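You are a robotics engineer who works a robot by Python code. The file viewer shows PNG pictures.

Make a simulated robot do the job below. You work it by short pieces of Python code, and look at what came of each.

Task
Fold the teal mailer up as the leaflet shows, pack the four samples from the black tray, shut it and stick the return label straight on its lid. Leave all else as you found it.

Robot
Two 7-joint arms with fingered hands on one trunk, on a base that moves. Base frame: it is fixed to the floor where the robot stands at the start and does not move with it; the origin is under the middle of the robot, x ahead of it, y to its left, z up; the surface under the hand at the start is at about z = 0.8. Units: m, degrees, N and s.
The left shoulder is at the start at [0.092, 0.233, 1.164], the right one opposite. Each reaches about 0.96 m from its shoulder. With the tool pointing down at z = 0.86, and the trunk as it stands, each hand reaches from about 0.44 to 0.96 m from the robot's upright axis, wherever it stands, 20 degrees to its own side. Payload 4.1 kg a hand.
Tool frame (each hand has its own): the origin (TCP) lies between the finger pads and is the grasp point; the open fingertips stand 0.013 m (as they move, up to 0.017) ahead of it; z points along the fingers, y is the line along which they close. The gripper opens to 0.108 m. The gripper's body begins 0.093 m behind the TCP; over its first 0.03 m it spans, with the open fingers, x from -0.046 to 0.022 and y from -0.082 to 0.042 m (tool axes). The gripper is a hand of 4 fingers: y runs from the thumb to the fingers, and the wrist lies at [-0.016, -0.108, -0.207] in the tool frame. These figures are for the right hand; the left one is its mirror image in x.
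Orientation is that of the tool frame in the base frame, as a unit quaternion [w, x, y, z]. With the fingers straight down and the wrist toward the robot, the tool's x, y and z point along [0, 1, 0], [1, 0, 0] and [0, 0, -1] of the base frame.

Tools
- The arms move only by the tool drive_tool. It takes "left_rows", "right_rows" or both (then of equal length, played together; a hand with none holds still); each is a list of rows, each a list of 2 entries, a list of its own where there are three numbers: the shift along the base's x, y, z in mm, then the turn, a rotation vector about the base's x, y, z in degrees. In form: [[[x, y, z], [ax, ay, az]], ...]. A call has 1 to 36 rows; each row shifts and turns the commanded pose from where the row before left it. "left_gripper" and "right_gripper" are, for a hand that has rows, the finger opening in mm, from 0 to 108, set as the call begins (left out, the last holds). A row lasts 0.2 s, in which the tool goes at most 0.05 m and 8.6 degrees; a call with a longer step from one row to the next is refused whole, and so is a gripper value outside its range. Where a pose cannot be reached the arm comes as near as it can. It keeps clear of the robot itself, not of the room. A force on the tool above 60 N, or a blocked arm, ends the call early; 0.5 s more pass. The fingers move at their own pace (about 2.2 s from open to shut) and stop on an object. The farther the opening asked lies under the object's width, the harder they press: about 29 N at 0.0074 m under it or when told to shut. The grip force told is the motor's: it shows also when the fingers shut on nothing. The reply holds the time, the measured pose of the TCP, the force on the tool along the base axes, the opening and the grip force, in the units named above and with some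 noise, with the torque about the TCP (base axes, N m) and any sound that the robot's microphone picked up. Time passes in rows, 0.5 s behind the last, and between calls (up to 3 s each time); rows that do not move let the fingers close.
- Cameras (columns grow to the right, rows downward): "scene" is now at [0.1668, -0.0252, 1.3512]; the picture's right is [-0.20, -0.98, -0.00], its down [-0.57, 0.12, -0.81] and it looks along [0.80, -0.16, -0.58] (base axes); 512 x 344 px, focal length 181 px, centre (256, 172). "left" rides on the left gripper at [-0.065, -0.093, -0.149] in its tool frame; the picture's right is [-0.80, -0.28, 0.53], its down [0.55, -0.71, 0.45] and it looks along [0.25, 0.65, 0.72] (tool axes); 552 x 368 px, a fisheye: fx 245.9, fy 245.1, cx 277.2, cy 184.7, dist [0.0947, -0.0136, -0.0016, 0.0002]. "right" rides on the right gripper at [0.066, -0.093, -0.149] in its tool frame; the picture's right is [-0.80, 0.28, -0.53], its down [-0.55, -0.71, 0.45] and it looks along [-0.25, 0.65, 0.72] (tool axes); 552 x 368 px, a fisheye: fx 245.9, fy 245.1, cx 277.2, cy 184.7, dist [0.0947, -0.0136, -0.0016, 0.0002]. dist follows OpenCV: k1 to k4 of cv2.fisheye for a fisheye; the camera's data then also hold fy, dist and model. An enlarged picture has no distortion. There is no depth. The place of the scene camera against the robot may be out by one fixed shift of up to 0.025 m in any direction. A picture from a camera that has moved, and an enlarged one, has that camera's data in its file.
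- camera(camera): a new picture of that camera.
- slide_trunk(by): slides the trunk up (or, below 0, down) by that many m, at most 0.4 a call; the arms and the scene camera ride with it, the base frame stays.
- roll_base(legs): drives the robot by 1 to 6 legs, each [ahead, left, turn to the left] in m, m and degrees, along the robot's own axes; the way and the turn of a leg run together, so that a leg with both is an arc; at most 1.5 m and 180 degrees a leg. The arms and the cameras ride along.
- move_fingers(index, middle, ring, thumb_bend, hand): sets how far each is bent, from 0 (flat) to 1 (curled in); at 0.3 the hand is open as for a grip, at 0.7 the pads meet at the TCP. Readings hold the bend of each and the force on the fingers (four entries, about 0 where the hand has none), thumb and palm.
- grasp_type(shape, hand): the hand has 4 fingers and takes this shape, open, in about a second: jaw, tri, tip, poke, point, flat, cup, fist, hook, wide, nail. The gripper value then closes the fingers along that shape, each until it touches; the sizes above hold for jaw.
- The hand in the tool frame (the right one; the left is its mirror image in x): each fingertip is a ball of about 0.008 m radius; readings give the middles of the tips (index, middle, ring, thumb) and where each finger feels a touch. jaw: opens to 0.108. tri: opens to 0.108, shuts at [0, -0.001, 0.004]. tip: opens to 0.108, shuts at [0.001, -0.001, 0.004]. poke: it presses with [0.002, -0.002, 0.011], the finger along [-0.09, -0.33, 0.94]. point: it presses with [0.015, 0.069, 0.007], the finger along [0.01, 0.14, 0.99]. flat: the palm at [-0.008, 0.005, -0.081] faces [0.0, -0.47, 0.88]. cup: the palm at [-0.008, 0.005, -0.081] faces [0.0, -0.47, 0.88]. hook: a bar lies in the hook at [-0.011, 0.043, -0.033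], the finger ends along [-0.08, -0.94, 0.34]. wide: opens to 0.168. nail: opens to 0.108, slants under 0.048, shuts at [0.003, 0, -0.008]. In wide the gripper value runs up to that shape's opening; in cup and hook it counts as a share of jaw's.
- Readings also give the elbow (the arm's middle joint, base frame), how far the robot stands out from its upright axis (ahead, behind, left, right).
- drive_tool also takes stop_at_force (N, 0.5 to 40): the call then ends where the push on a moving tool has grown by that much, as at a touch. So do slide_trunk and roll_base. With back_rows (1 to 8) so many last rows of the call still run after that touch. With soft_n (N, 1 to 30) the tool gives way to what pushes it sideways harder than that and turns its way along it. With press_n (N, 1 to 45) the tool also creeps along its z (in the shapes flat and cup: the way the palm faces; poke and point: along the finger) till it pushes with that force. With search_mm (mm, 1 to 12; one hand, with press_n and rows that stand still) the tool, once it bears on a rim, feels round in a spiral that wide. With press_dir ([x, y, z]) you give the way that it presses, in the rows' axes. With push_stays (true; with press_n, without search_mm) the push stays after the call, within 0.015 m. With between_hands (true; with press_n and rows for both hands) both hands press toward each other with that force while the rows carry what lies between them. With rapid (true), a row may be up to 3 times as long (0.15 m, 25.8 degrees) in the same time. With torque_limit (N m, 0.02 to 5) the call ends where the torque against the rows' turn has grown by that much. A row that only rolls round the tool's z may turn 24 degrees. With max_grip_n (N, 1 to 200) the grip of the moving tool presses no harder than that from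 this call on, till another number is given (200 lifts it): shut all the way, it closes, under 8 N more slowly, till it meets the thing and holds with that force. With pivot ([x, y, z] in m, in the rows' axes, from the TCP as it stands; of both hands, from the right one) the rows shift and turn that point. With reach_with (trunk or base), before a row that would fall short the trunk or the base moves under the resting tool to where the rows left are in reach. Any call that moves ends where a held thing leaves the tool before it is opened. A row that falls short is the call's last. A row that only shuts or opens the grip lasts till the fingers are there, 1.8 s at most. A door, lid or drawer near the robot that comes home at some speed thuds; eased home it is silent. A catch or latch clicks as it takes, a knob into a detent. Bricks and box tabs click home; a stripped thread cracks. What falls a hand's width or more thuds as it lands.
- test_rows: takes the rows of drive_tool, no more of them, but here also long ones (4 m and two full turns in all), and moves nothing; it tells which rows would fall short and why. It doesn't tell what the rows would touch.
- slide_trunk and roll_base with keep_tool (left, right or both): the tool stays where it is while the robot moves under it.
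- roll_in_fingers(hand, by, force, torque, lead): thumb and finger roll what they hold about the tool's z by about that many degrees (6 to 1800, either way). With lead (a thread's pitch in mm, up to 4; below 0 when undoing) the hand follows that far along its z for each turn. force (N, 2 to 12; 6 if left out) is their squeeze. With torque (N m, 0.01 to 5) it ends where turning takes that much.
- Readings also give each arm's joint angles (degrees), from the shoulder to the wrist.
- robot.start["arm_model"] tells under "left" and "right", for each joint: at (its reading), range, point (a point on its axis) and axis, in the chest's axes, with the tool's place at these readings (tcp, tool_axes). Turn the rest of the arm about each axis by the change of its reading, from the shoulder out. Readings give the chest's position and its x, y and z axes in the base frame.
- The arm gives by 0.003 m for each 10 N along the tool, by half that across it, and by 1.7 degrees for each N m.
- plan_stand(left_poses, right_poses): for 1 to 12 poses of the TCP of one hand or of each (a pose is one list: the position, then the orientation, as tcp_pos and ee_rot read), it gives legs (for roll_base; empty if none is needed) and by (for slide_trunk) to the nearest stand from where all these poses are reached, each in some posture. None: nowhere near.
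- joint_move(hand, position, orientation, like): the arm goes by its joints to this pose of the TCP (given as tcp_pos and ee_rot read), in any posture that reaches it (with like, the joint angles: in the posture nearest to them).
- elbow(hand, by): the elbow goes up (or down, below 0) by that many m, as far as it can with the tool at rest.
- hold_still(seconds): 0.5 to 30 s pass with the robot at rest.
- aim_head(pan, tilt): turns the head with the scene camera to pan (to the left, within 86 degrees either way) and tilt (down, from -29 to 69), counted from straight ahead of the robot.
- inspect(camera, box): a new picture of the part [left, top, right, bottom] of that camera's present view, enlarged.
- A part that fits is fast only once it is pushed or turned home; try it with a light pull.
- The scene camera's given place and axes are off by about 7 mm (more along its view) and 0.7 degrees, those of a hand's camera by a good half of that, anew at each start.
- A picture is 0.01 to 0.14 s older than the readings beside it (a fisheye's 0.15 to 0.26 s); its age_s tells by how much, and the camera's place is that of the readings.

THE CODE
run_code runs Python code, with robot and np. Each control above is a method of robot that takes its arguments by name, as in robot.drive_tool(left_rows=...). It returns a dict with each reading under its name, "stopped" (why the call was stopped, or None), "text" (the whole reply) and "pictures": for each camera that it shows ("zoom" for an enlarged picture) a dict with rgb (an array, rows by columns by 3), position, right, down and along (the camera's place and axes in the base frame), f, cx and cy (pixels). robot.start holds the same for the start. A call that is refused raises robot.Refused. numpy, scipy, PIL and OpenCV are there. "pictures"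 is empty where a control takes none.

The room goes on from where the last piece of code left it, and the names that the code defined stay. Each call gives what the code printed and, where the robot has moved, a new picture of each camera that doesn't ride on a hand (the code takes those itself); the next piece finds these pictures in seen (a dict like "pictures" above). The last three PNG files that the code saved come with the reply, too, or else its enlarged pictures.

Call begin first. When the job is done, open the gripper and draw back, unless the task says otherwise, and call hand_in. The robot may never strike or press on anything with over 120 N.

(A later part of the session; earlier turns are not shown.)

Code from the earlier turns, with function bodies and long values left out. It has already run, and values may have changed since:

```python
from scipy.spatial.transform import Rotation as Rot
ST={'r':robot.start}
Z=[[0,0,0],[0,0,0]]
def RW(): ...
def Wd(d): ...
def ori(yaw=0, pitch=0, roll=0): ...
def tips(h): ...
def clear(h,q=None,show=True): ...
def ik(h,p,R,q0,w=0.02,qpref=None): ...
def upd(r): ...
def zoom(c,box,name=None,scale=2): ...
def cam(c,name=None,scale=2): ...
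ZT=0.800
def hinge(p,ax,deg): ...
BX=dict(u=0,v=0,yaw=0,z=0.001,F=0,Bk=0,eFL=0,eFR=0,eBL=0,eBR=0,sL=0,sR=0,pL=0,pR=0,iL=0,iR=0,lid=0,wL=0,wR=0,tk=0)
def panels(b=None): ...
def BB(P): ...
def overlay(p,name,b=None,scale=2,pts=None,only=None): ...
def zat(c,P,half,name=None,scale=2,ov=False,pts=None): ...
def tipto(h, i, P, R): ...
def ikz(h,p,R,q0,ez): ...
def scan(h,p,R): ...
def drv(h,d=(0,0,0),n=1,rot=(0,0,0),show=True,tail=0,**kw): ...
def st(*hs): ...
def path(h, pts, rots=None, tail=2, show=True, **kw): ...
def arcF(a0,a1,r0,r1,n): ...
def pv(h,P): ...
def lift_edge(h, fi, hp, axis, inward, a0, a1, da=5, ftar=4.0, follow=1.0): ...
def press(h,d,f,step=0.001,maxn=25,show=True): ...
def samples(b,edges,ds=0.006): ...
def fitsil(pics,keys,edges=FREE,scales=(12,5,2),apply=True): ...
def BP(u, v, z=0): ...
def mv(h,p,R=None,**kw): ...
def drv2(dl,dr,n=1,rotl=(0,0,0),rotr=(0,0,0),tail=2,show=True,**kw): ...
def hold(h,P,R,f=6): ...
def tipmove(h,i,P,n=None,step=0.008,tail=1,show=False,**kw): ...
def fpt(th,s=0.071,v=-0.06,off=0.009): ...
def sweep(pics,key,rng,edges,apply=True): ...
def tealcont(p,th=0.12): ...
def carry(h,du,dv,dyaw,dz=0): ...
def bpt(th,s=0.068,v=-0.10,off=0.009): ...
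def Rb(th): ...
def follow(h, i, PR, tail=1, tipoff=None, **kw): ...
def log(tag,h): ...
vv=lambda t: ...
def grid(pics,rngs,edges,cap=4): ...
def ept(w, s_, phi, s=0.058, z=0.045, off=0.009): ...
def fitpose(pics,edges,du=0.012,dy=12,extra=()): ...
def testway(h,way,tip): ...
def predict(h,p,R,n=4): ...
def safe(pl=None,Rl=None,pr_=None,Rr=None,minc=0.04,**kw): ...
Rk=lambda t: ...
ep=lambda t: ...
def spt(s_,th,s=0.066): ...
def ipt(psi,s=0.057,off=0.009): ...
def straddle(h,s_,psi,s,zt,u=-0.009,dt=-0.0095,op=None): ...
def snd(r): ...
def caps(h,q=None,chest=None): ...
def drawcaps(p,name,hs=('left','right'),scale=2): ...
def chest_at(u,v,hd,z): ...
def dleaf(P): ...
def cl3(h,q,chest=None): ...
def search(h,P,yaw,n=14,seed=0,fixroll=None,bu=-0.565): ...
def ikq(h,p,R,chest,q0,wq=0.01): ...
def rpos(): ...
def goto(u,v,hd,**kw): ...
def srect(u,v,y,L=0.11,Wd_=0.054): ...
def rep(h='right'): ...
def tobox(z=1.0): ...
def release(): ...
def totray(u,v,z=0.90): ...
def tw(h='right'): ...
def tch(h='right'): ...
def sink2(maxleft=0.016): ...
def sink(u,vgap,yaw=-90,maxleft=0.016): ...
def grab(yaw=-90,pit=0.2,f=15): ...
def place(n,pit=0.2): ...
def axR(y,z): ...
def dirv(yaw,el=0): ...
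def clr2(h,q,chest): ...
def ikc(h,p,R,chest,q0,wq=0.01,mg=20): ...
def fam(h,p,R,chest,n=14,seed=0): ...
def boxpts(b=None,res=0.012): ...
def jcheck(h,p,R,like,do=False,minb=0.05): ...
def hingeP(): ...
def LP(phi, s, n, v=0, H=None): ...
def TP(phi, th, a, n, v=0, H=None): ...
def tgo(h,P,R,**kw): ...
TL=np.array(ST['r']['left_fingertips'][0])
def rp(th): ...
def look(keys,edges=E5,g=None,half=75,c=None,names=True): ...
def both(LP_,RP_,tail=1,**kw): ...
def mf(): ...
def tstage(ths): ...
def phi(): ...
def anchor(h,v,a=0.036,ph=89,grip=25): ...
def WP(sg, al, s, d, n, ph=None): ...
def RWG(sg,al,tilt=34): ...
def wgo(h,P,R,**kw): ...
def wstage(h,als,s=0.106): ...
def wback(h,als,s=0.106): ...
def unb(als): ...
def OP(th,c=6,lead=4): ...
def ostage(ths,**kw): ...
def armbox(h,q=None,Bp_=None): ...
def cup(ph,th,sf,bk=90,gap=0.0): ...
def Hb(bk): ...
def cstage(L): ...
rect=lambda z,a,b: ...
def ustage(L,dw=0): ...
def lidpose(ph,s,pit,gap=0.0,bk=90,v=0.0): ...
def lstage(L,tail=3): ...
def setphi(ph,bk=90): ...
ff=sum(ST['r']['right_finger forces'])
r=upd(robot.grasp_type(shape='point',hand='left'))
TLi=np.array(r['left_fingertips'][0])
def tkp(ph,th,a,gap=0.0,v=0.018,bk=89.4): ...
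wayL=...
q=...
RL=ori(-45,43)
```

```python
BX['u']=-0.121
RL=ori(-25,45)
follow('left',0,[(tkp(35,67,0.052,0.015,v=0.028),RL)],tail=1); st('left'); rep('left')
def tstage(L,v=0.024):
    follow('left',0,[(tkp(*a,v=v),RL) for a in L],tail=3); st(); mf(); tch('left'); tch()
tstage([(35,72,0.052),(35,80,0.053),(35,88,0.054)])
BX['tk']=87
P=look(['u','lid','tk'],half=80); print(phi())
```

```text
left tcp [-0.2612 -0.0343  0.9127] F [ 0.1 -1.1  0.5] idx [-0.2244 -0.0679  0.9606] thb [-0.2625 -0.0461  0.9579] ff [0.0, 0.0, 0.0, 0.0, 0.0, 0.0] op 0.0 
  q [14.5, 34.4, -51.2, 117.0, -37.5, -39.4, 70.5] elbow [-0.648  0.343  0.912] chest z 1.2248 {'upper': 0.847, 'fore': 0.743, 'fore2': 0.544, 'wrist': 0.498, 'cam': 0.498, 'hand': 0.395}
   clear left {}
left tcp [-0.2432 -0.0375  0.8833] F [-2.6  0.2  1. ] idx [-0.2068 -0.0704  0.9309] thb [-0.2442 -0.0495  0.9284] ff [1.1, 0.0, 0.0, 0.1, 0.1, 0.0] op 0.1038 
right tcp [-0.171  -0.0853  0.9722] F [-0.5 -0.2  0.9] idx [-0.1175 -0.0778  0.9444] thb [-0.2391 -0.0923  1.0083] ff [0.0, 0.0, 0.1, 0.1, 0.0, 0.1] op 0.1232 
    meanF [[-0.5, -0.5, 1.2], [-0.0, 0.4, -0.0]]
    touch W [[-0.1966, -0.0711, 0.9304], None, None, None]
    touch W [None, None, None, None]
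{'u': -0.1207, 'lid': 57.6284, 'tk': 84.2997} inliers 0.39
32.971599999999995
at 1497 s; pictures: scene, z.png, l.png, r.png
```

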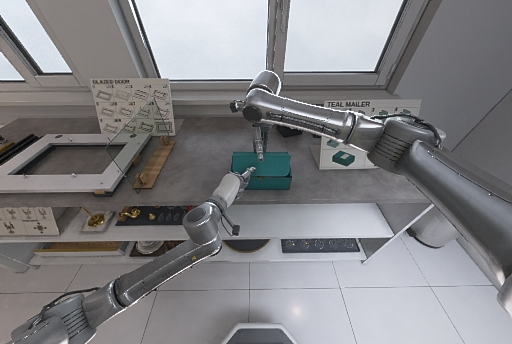

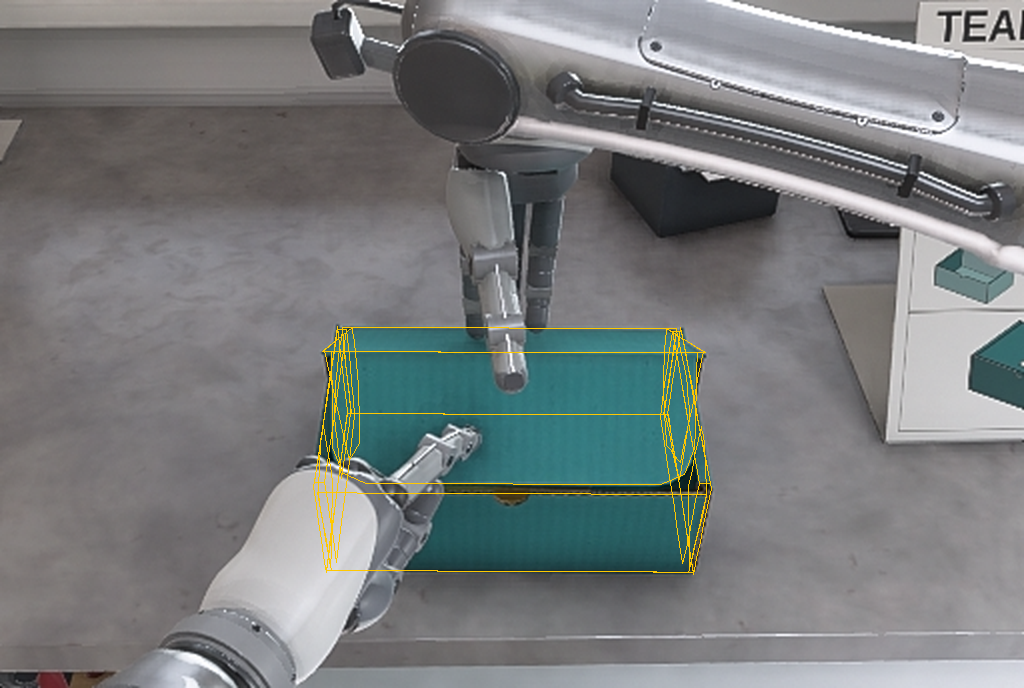

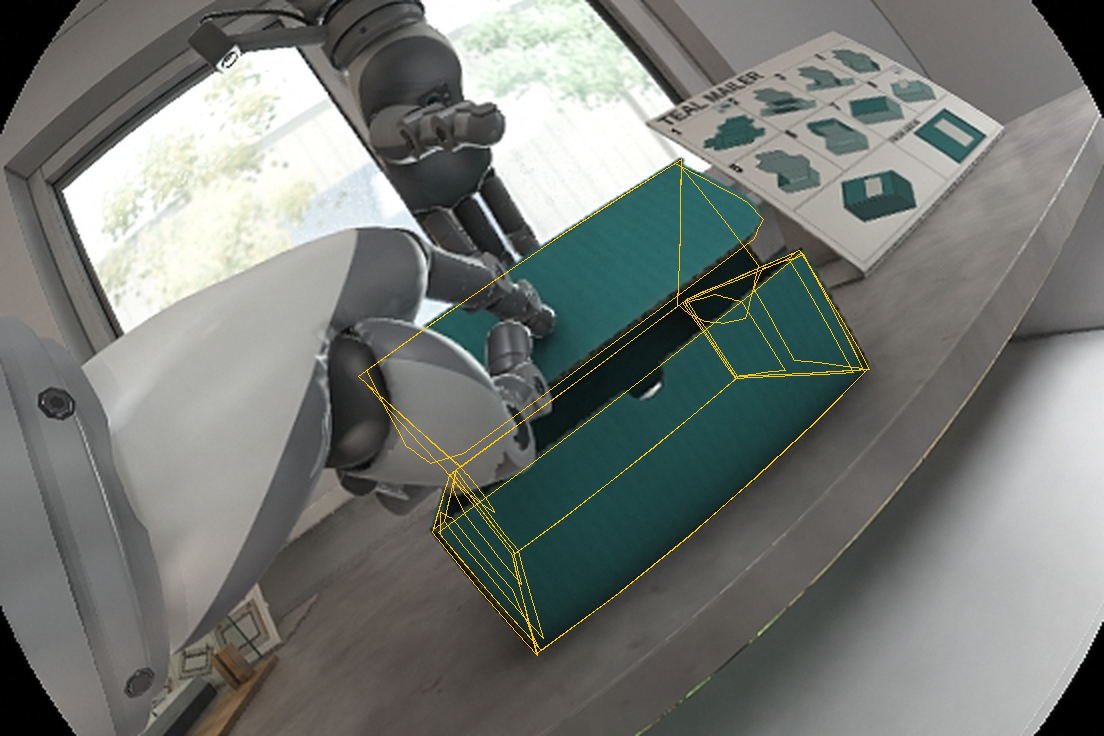

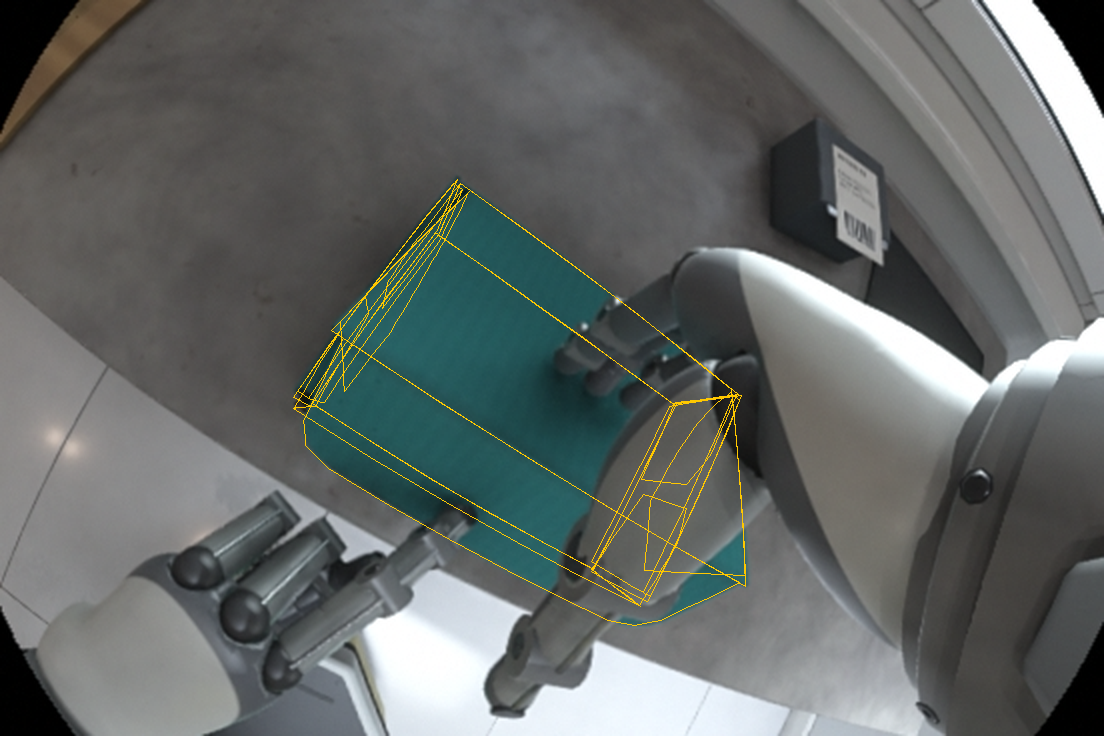

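```python
BX['u']=-0.121
tstage([(35,96,0.053),(35,102,0.053),(35,107,0.053)])
BX['tk']=103
P=look(['u','lid','tk'],half=80); print(phi())
def tipbox():
    f=lambda P_:Rot.from_euler('z',-BX['yaw'],degrees=True).apply(P_-np.array([BX['u'],BX['v'],ZT]))
    print('tuck tip',f(TP(phi(),BX['tk'],0.076,0)).round(4),'wall top u',round(-0.076-0.0805*np.cos(np.radians(BX['F'])),4))
tipbox()
```

```text
left tcp [-0.2279 -0.0394  0.8732] F [-2.6  0.2  1. ] idx [-0.1918 -0.0721  0.9211] thb [-0.2291 -0.0513  0.9183] ff [2.2, 0.0, 0.1, 0.0, 0.0, 0.0] op 0.1038 
right tcp [-0.1708 -0.0852  0.9726] F [0.7 0.9 1.1] idx [-0.1172 -0.0776  0.9449] thb [-0.2389 -0.0923  1.0087] ff [0.0, 1.3, 0.0, 0.1, 0.0, 0.1] op 0.1232 
    meanF [[-2.1, 1.0, 0.4], [0.7, -0.3, 0.7]]
    touch W [[-0.1817, -0.0745, 0.9206], None, None, None]
    touch W [None, [-0.1186, -0.0928, 0.9349], None, None]
{'u': -0.1137, 'lid': 59.2606, 'tk': 98.7559} inliers 0.35
31.339399999999998
tuck tip [-0.0805 -0.      0.0898] wall top u -0.0823
at 1498 s; pictures: scene, z.png, l.png, r.png
```

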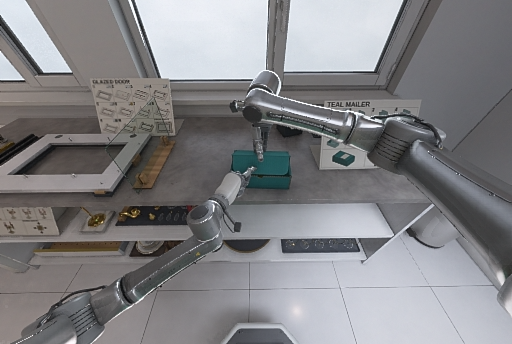

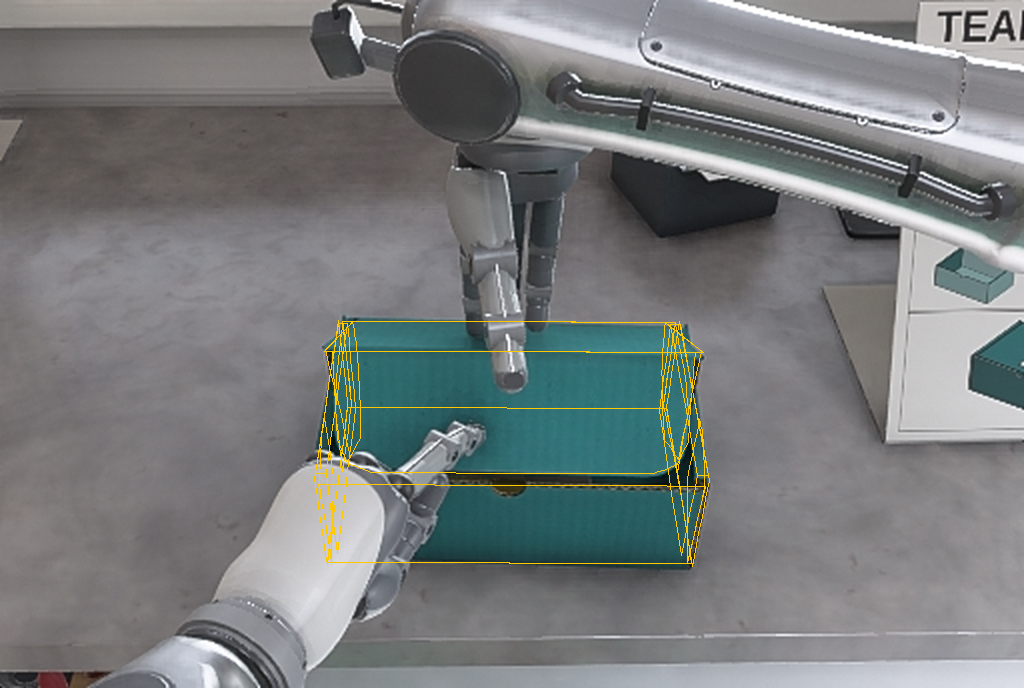

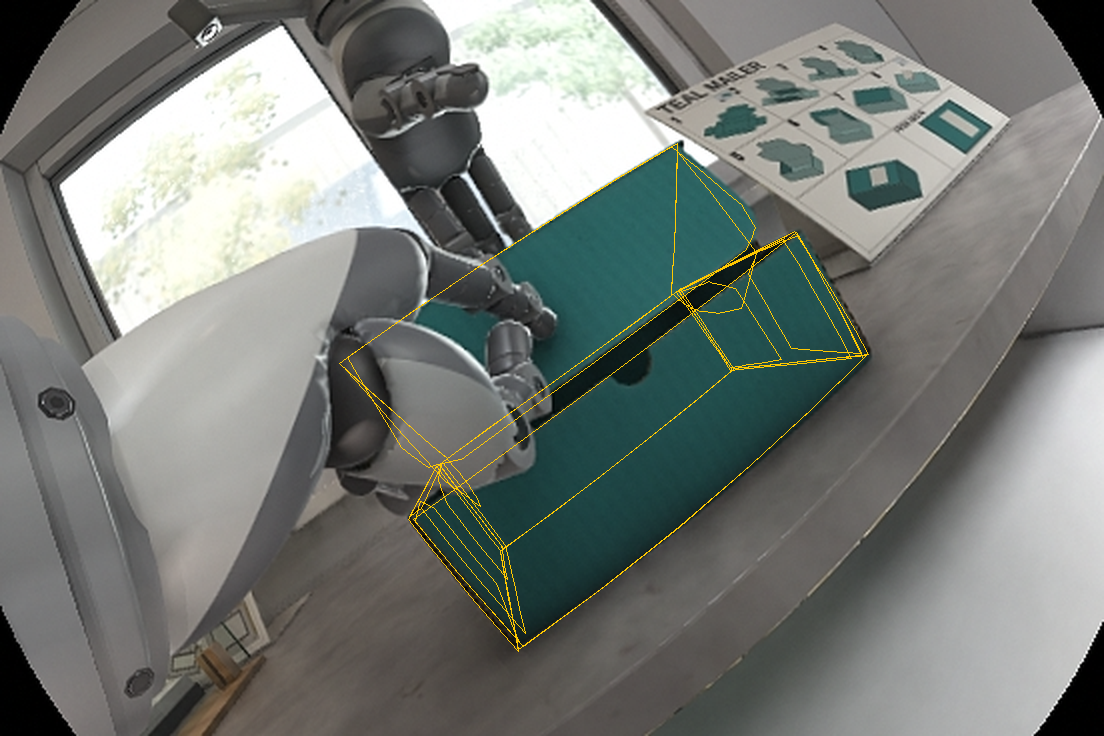

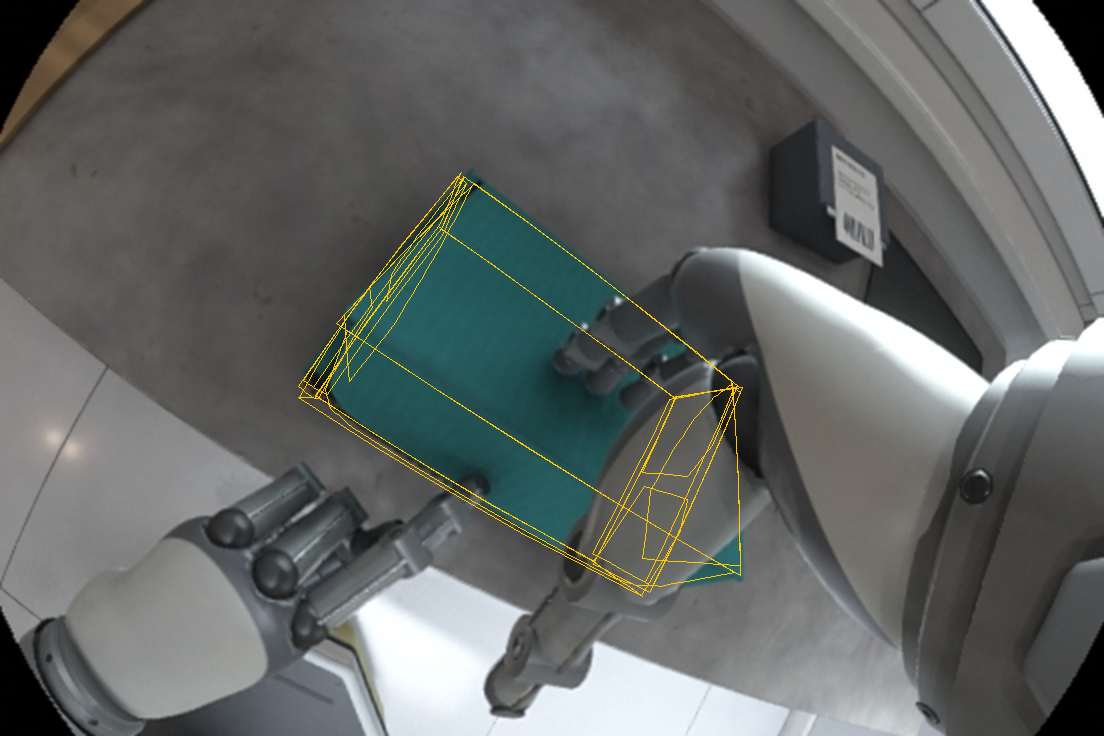

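```python
P=look(['u','v','yaw','lid','tk','F'],half=80,names=False); print(phi()); tipbox()
zat('right',BP(-0.08,0.07,0.085),45,'a.png',ov=['F','tk']); zat('left',BP(-0.08,-0.05,0.085),70,'b.png',scale=1.5); zat('right',BP(-0.08,0.07,0.085),45,'c.png');
```

```text
{'u': -0.1142, 'v': -0.1003, 'yaw': -4.3274, 'lid': 59.1756, 'tk': 99.1124, 'F': 87.235} inliers 0.41
31.42439999999999
tuck tip [-0.08    0.      0.0899] wall top u -0.0799
at 1498 s; pictures: a.png, b.png, c.png
```

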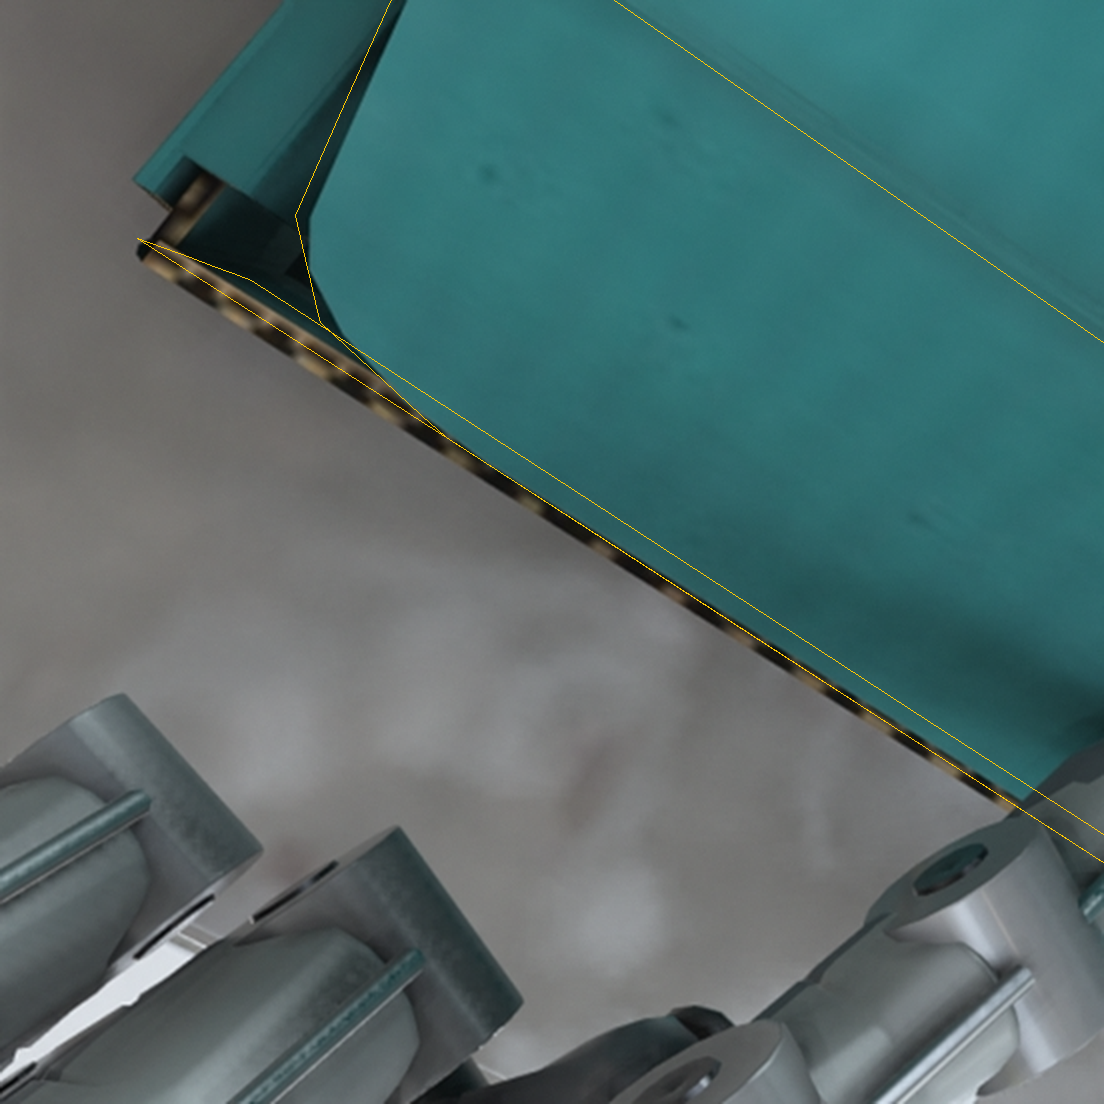

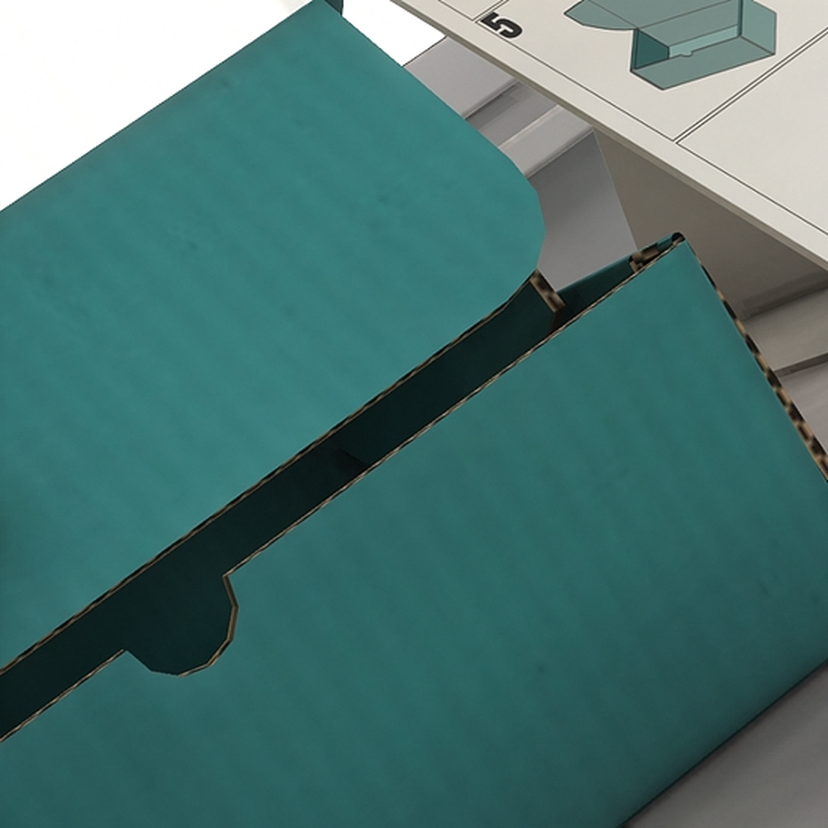

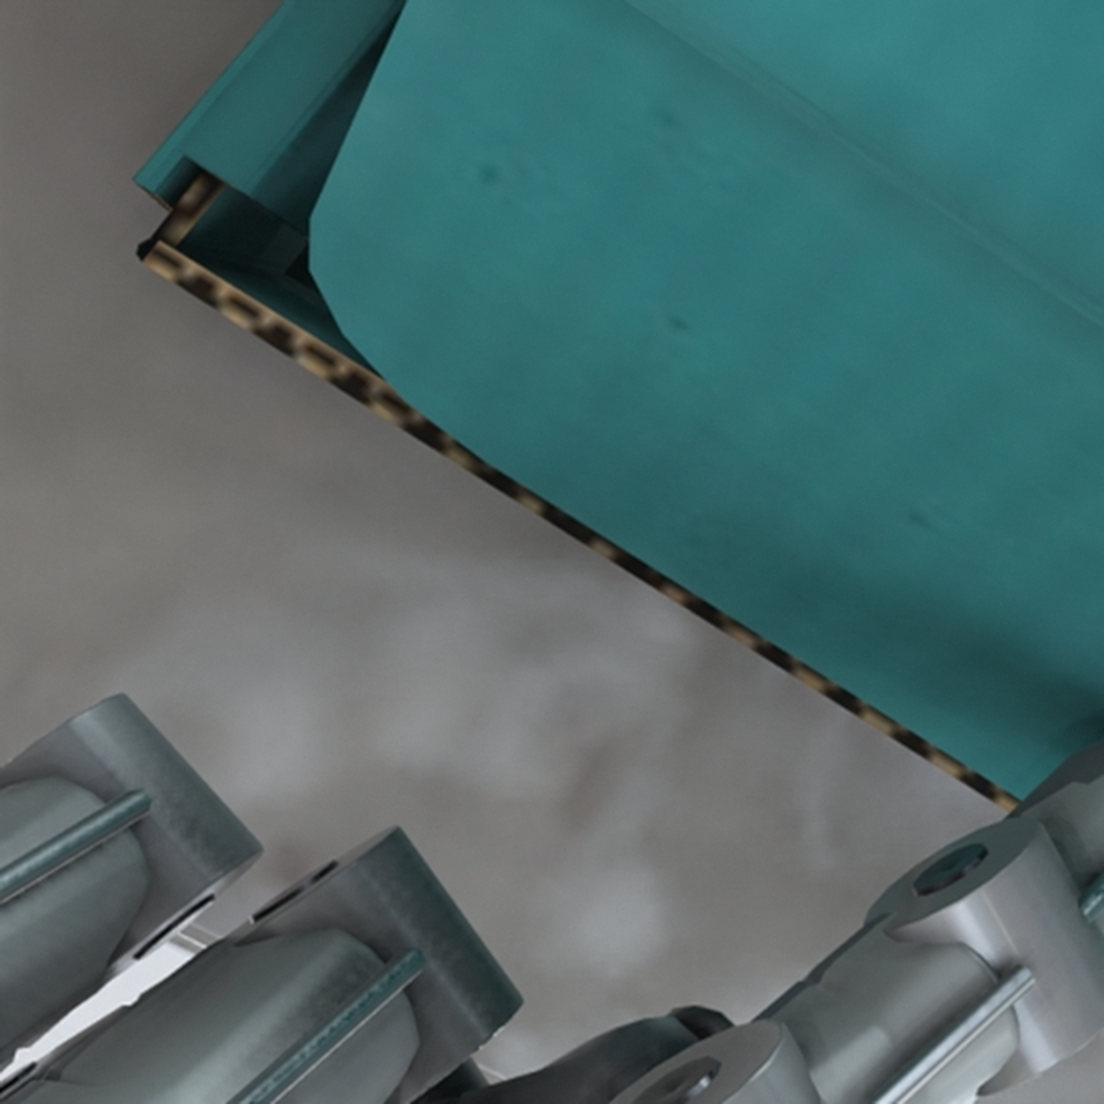

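```python
def bd(du,dv,dz): return Rot.from_euler('z',BX['yaw'],degrees=True).apply([du,dv,dz])
def two(dl,dr,n=2,tail=2,**kw):
    a=[[list(map(float,RW().apply(bd(*dl))*1000/n)),[0,0,0]]]*n+[Z]*tail; b=[[list(map(float,RW().apply(bd(*dr))*1000/n)),[0,0,0]]]*n+[Z]*tail
    r=upd(robot.drive_tool(left_rows=a,right_rows=b,**kw)); st(); mf(); tch('left'); tch(); 
    if 'sound' in r['text'].lower() or 'click' in r['text'].lower(): print([l for l in r['text'].split('\n') if 'click' in l.lower() or 'sound' in l.lower()])
    return r
two((0.005,0,0.001),(-0.002,0,0.0003))
P=look(['u','v','yaw','lid','tk'],half=80,names=False); print(phi()); tipbox()
zat('left',BP(-0.08,-0.05,0.085),70,'b.png',scale=1.5); zat('right',BP(-0.08,0.07,0.085),45,'c.png',scale=1.5);
```

```text
left tcp [-0.2242 -0.0407  0.8723] F [-3.2 -0.3 -1.1] idx [-0.1882 -0.0737  0.9201] thb [-0.2255 -0.0527  0.9174] ff [3.3, 0.0, 0.0, 0.0, 0.1, 0.0] op 0.1038 
right tcp [-0.1719 -0.0854  0.9723] F [1.7 0.5 2.6] idx [-0.1182 -0.078   0.9449] thb [-0.2403 -0.0924  1.0079] ff [0.3, 3.0, 0.0, 0.0, 0.0, 0.1] op 0.1232 
    meanF [[-3.3, 0.0, -0.0], [2.1, 0.2, 2.2]]
    touch W [[-0.1775, -0.0746, 0.9205], None, None, None]
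    touch W [None, [-0.1187, -0.0938, 0.9348], None, None]
{'u': -0.1126, 'v': -0.1001, 'yaw': -4.097, 'lid': 59.2674, 'tk': 102.3902} inliers 0.43
31.332599999999992
tuck tip [-0.0759 -0.      0.0881] wall top u -0.0799
at 1500 s; pictures: scene, b.png, c.png
```

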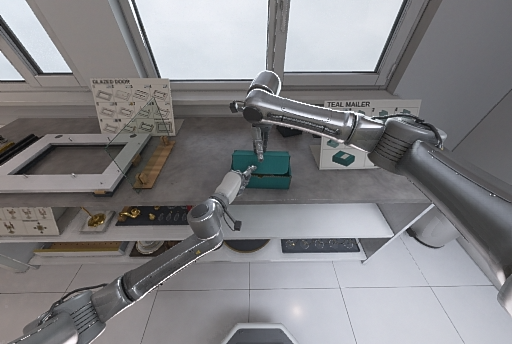

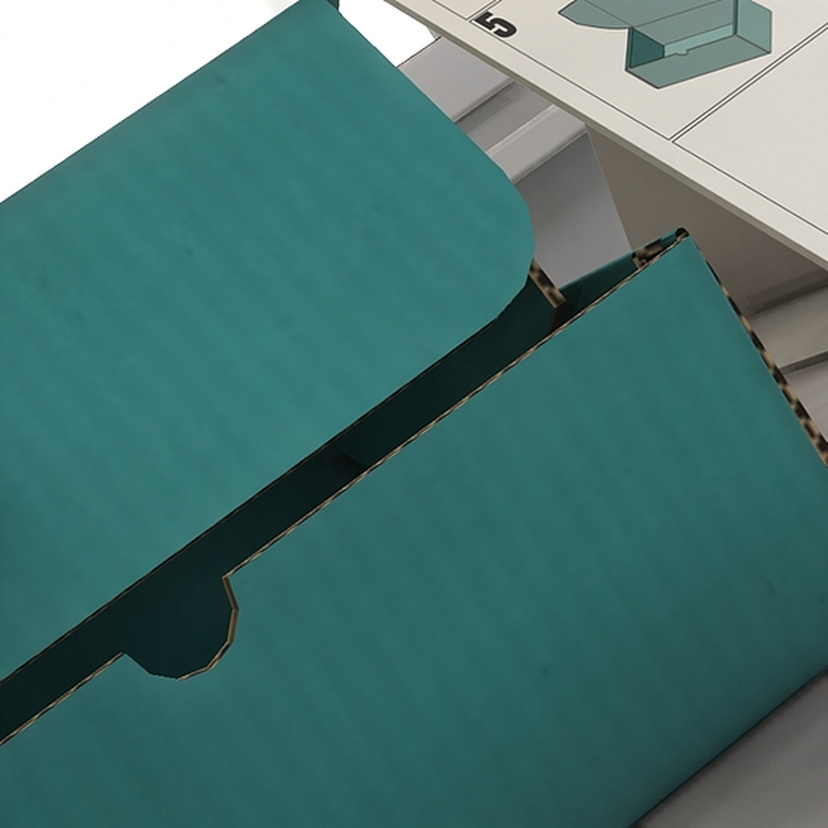

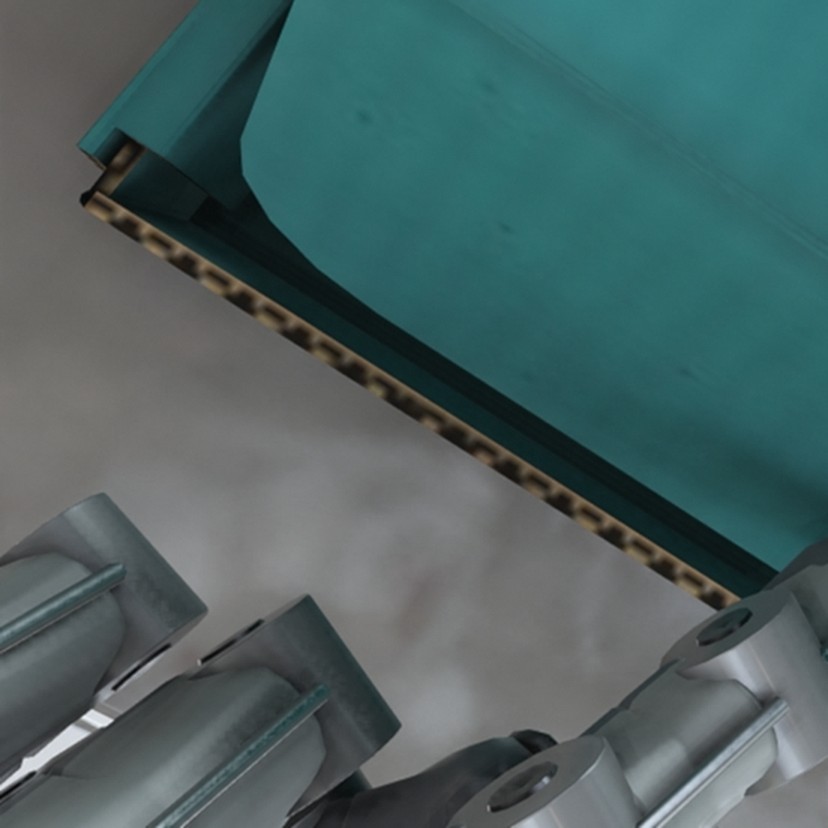

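```python
two((-0.0042,0,-0.0166),(-0.0057,0,-0.0112),n=4)
setphi(24.5,89.4)
P=look(['u','v','yaw','lid','tk'],half=80,names=False); print(phi()); tipbox()
overlay(P[1],'l.png'); zat('left',BP(-0.08,-0.05,0.085),70,'b.png',scale=1.5); zat('right',BP(-0.08,0.07,0.085),45,'c.png',scale=1.5);
```

```text
left tcp [-0.2282 -0.0404  0.8573] F [-2.7 -0.3  0.6] idx [-0.1908 -0.0748  0.9056] thb [-0.2294 -0.0524  0.9024] ff [2.9, 0.0, 0.0, 0.0, 0.0, 0.0] op 0.0 
right tcp [-0.1791 -0.0848  0.9606] F [2.3 0.9 1.2] idx [-0.1254 -0.0774  0.9331] thb [-0.2473 -0.0917  0.9964] ff [0.1, 2.2, 0.0, 0.0, 0.0, 0.1] op 0.1232 
    meanF [[-3.2, -0.6, -0.4], [1.9, -0.2, 1.9]]
    touch W [[-0.1826, -0.0756, 0.9069], None, None, None]
    touch W [None, [-0.1252, -0.094, 0.9239], None, None]
{'u': -0.1102, 'v': -0.1011, 'yaw': -4.4075, 'lid': 62.6679, 'tk': 98.8669} inliers 0.4
27.93209999999999
tuck tip [-0.0805  0.      0.0804] wall top u -0.0799
at 1501 s; pictures: scene, l.png, b.png, c.png
```

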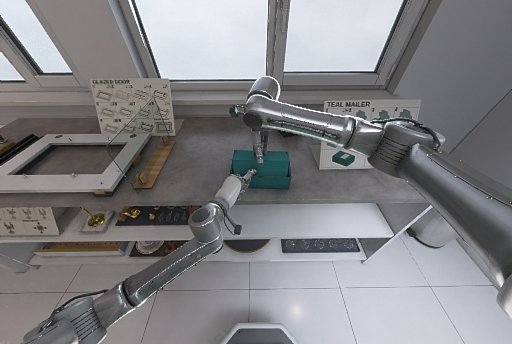

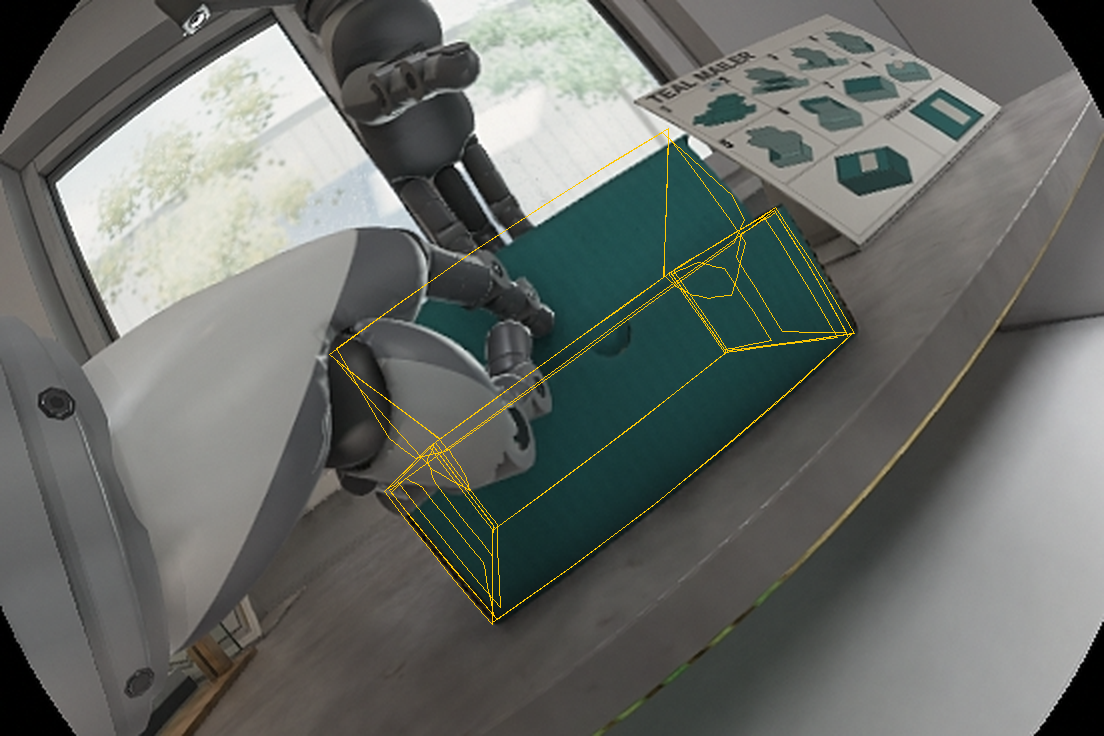

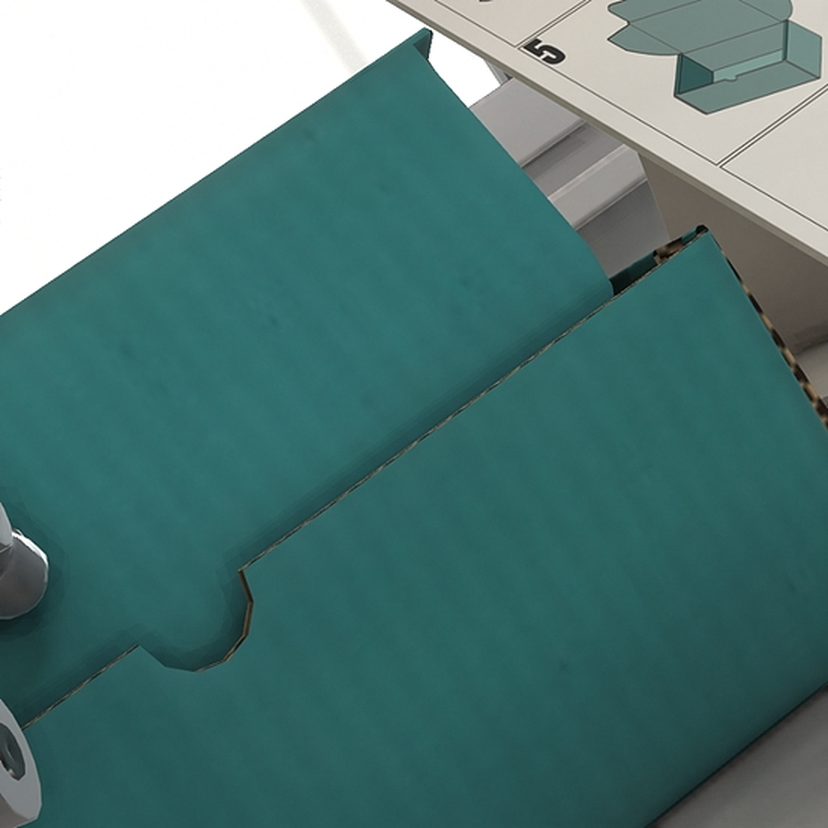

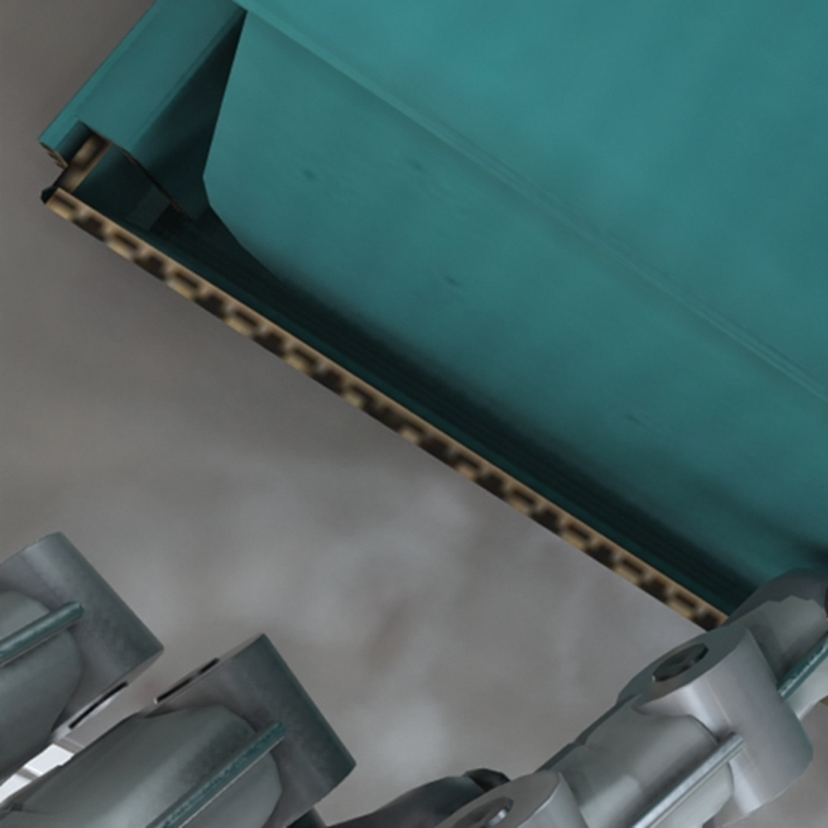

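```python
BX.update(u=-0.112,v=-0.1005,yaw=-4.3,tk=100); setphi(25,89.4)
drv('left',bd(-0.03,0,0.002),4,tail=1); st('right'); tch()
drv('left',bd(-0.04,0.05,0.04),3,tail=0)
P_,R_=lidpose(25,0.1,-24,0,89.4,0.004); print(P_,tips('right')[1])
lstage([(20,0.102,-23,0,89.5,0.004),(15,0.104,-22,0,89.5,0.004),(10,0.106,-21,0,89.5,0.004)])
print(ST['r']['text'][-400:])
setphi(10,89.4); BX['tk']=92
zat('scene',BP(0,0,0.06),60,'z.png'); cam('left','l.png'); cam('right','r.png');
```

```text
left tcp [-0.2556 -0.038   0.8597] F [ 0.4 -0.   0.5] idx [-0.2179 -0.0722  0.9079] thb [-0.2566 -0.05    0.9048] ff [0.0, 0.0, 0.0, 0.0, 0.1, 0.1] op 0.1036 
right tcp [-0.1793 -0.085   0.9604] F [1.5 0.1 3.3] idx [-0.1255 -0.0775  0.933 ] thb [-0.2476 -0.0919  0.9961] ff [0.0, 3.0, 0.0, 0.0, 0.0, 0.0] op 0.1232 
    touch W [None, [-0.1253, -0.0943, 0.9235], None, None]
left tcp [-0.2906  0.0154  0.8987] F [ 0.2 -0.8 -0.6] idx [-0.253  -0.0188  0.9469] thb [-0.2917  0.0034  0.9438] ff [0.1, 0.0, 0.0, 0.0, 0.0, 0.0] op 0.1036 
[-0.12144028 -0.09577889  0.93286731] [-0.12480078 -0.09647448  0.93104403]
right tcp [-0.1904 -0.0794  0.9356] F [ 0.4 -0.5  2.5] idx [-0.1353 -0.0745  0.9106] thb [-0.2606 -0.0831  0.9682] ff [0.0, 2.2, 0.0, 0.0, 0.0, 0.0] op 0.1232 
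    meanF [[0.0, -0.0, 0.3], [0.8, -0.2, 2.1]]
    touch W [None, [-0.1381, -0.0974, 0.9007], None, None]
9.3]
right_elbow: [0.1817, -0.549, 1.1356]
right joints allow a turn about the tool's z of: [90.0, -120.0]
trunk travel left (down, up): [-0.733, 0.207]
robot x, y, heading: [-0.227, -0.1917, -8.4]
stands out: [0.743, 0.289, 0.548, 0.363]
chest position: [-0.2197, -0.1885, 1.2262]
chest axes: [[0.9894, -0.1452, -0.0036], [0.1452, 0.9894, -0.0009], [0.0037, 0.0004, 1.0]]
head pan, tilt: [0.0, 45.0]
at 1505 s; pictures: scene, z.png, l.png, r.png
```

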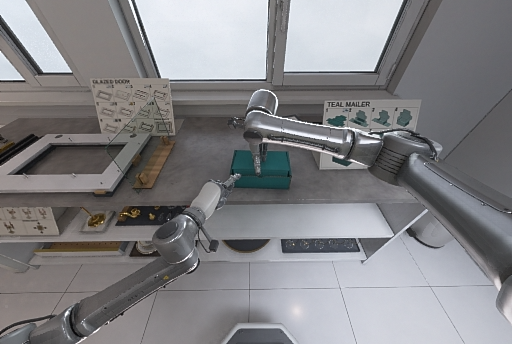

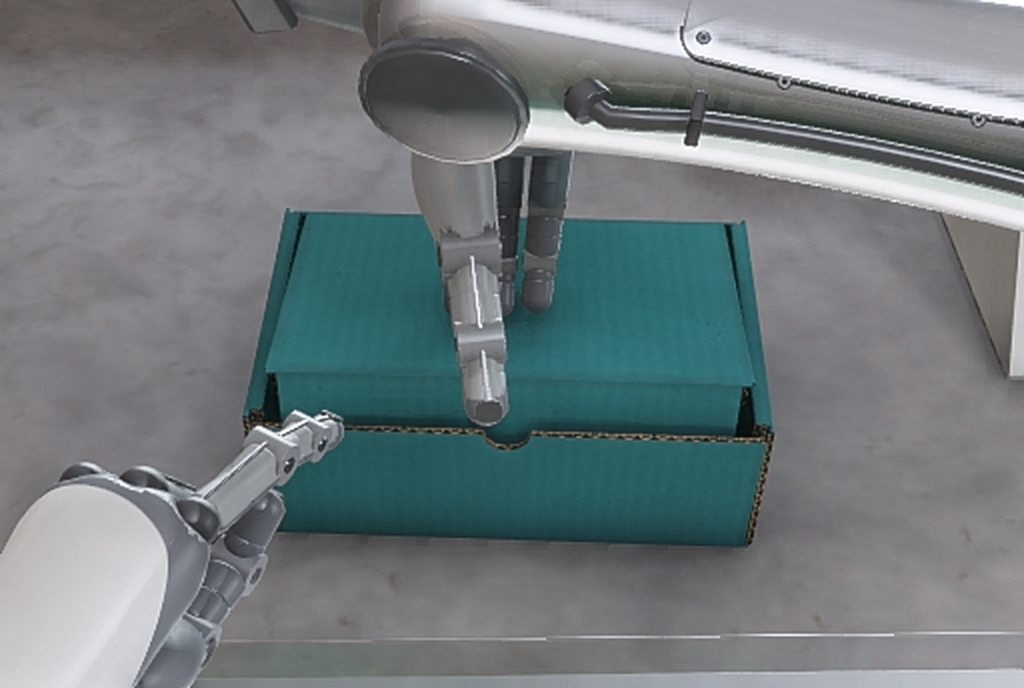

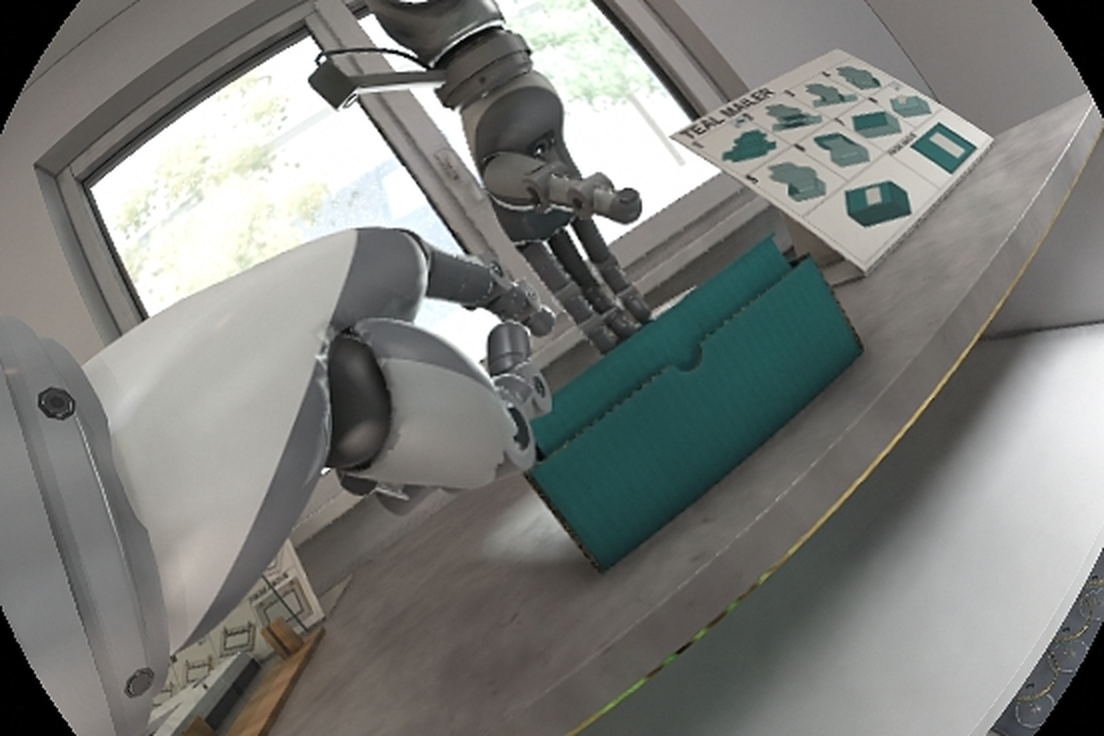

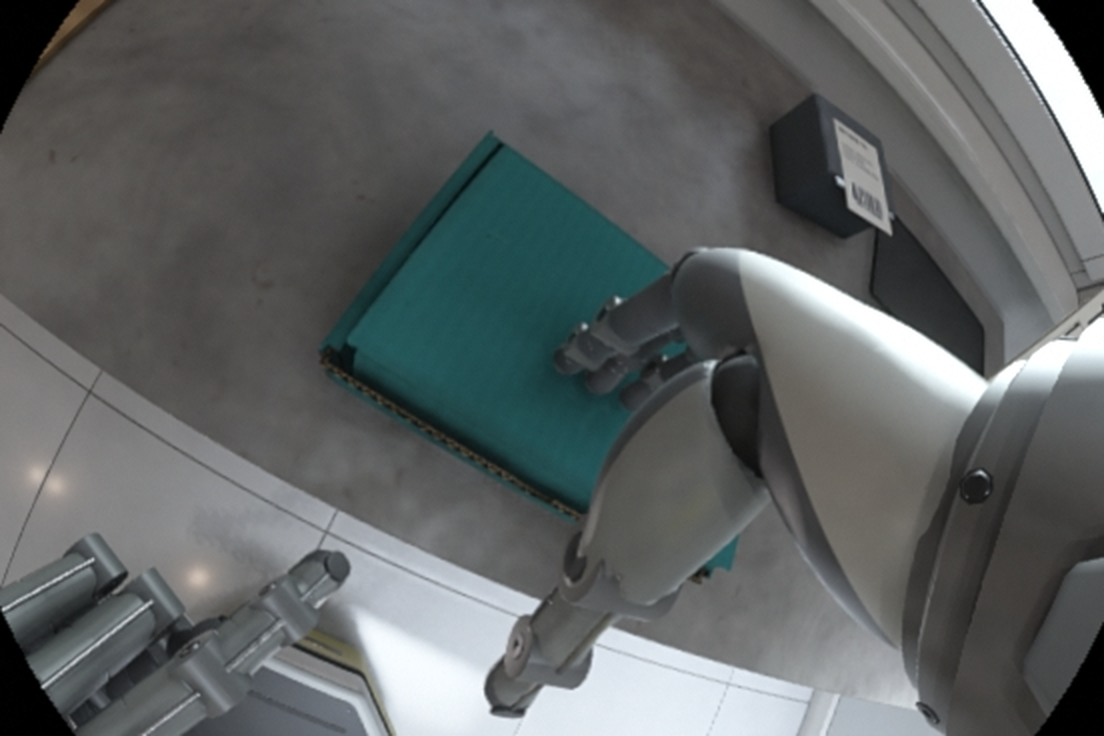

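```python
lstage([(6,0.11,-19,0,89.5,0.004),(3,0.114,-17,0,89.5,0.004)])
for k in range(10):
    r=drv('right',[0,0,-0.0015],1,tail=2,show=False); print(k,tips('right')[1].round(4),r['right_finger forces'],Wd(r['right_mean force']).round(1))
    if sum(r['right_finger forces'])>6.5: break
zat('scene',BP(0,0,0.06),60,'z.png'); zat('left',BP(-0.05,0,0.06),110,'l.png',scale=1.6);
```

```text
right tcp [-0.2038 -0.0791  0.919 ] F [0.3 0.4 0.8] idx [-0.147  -0.0746  0.8978] thb [-0.276  -0.0823  0.9467] ff [0.0, 0.6, 0.0, 0.0, 0.0, 0.1] op 0.1232 
    meanF [[-0.3, 0.1, 0.4], [0.8, 0.1, 1.9]]
    touch W [None, [-0.1491, -0.0979, 0.8879], None, None]
0 [-0.1489 -0.0924  0.8974] [0.1, 1.5, 0.0, 0.0, 0.1, 0.0] [0.7 0.3 1.7]
1 [-0.1496 -0.0932  0.8963] [0.0, 1.2, 0.1, 0.0, 0.0, 0.0] [0.5 0.  1.2]
2 [-0.1508 -0.0927  0.8942] [0.1, 1.3, 0.0, 0.0, 0.0, 0.0] [0.5 0.1 1.4]
3 [-0.1498 -0.0934  0.8922] [0.0, 1.2, 0.1, 0.1, 0.0, 0.0] [0.2 0.2 1. ]
4 [-0.1495 -0.095   0.8923] [0.1, 1.1, 0.0, 0.0, 0.1, 0.1] [0.3 0.  1.3]
5 [-0.1492 -0.0936  0.8899] [0.0, 2.7, 0.1, 0.1, 0.0, 0.0] [ 0.5 -0.3  2.4]
6 [-0.1487 -0.092   0.8901] [0.0, 4.3, 0.1, 0.0, 0.1, 0.0] [0.3 0.4 4.1]
7 [-0.1478 -0.0928  0.8885] [0.1, 6.9, 0.0, 0.0, 0.1, 0.0] [ 0.9 -0.2  6.9]
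at 1512 s; pictures: scene, z.png, l.png
```

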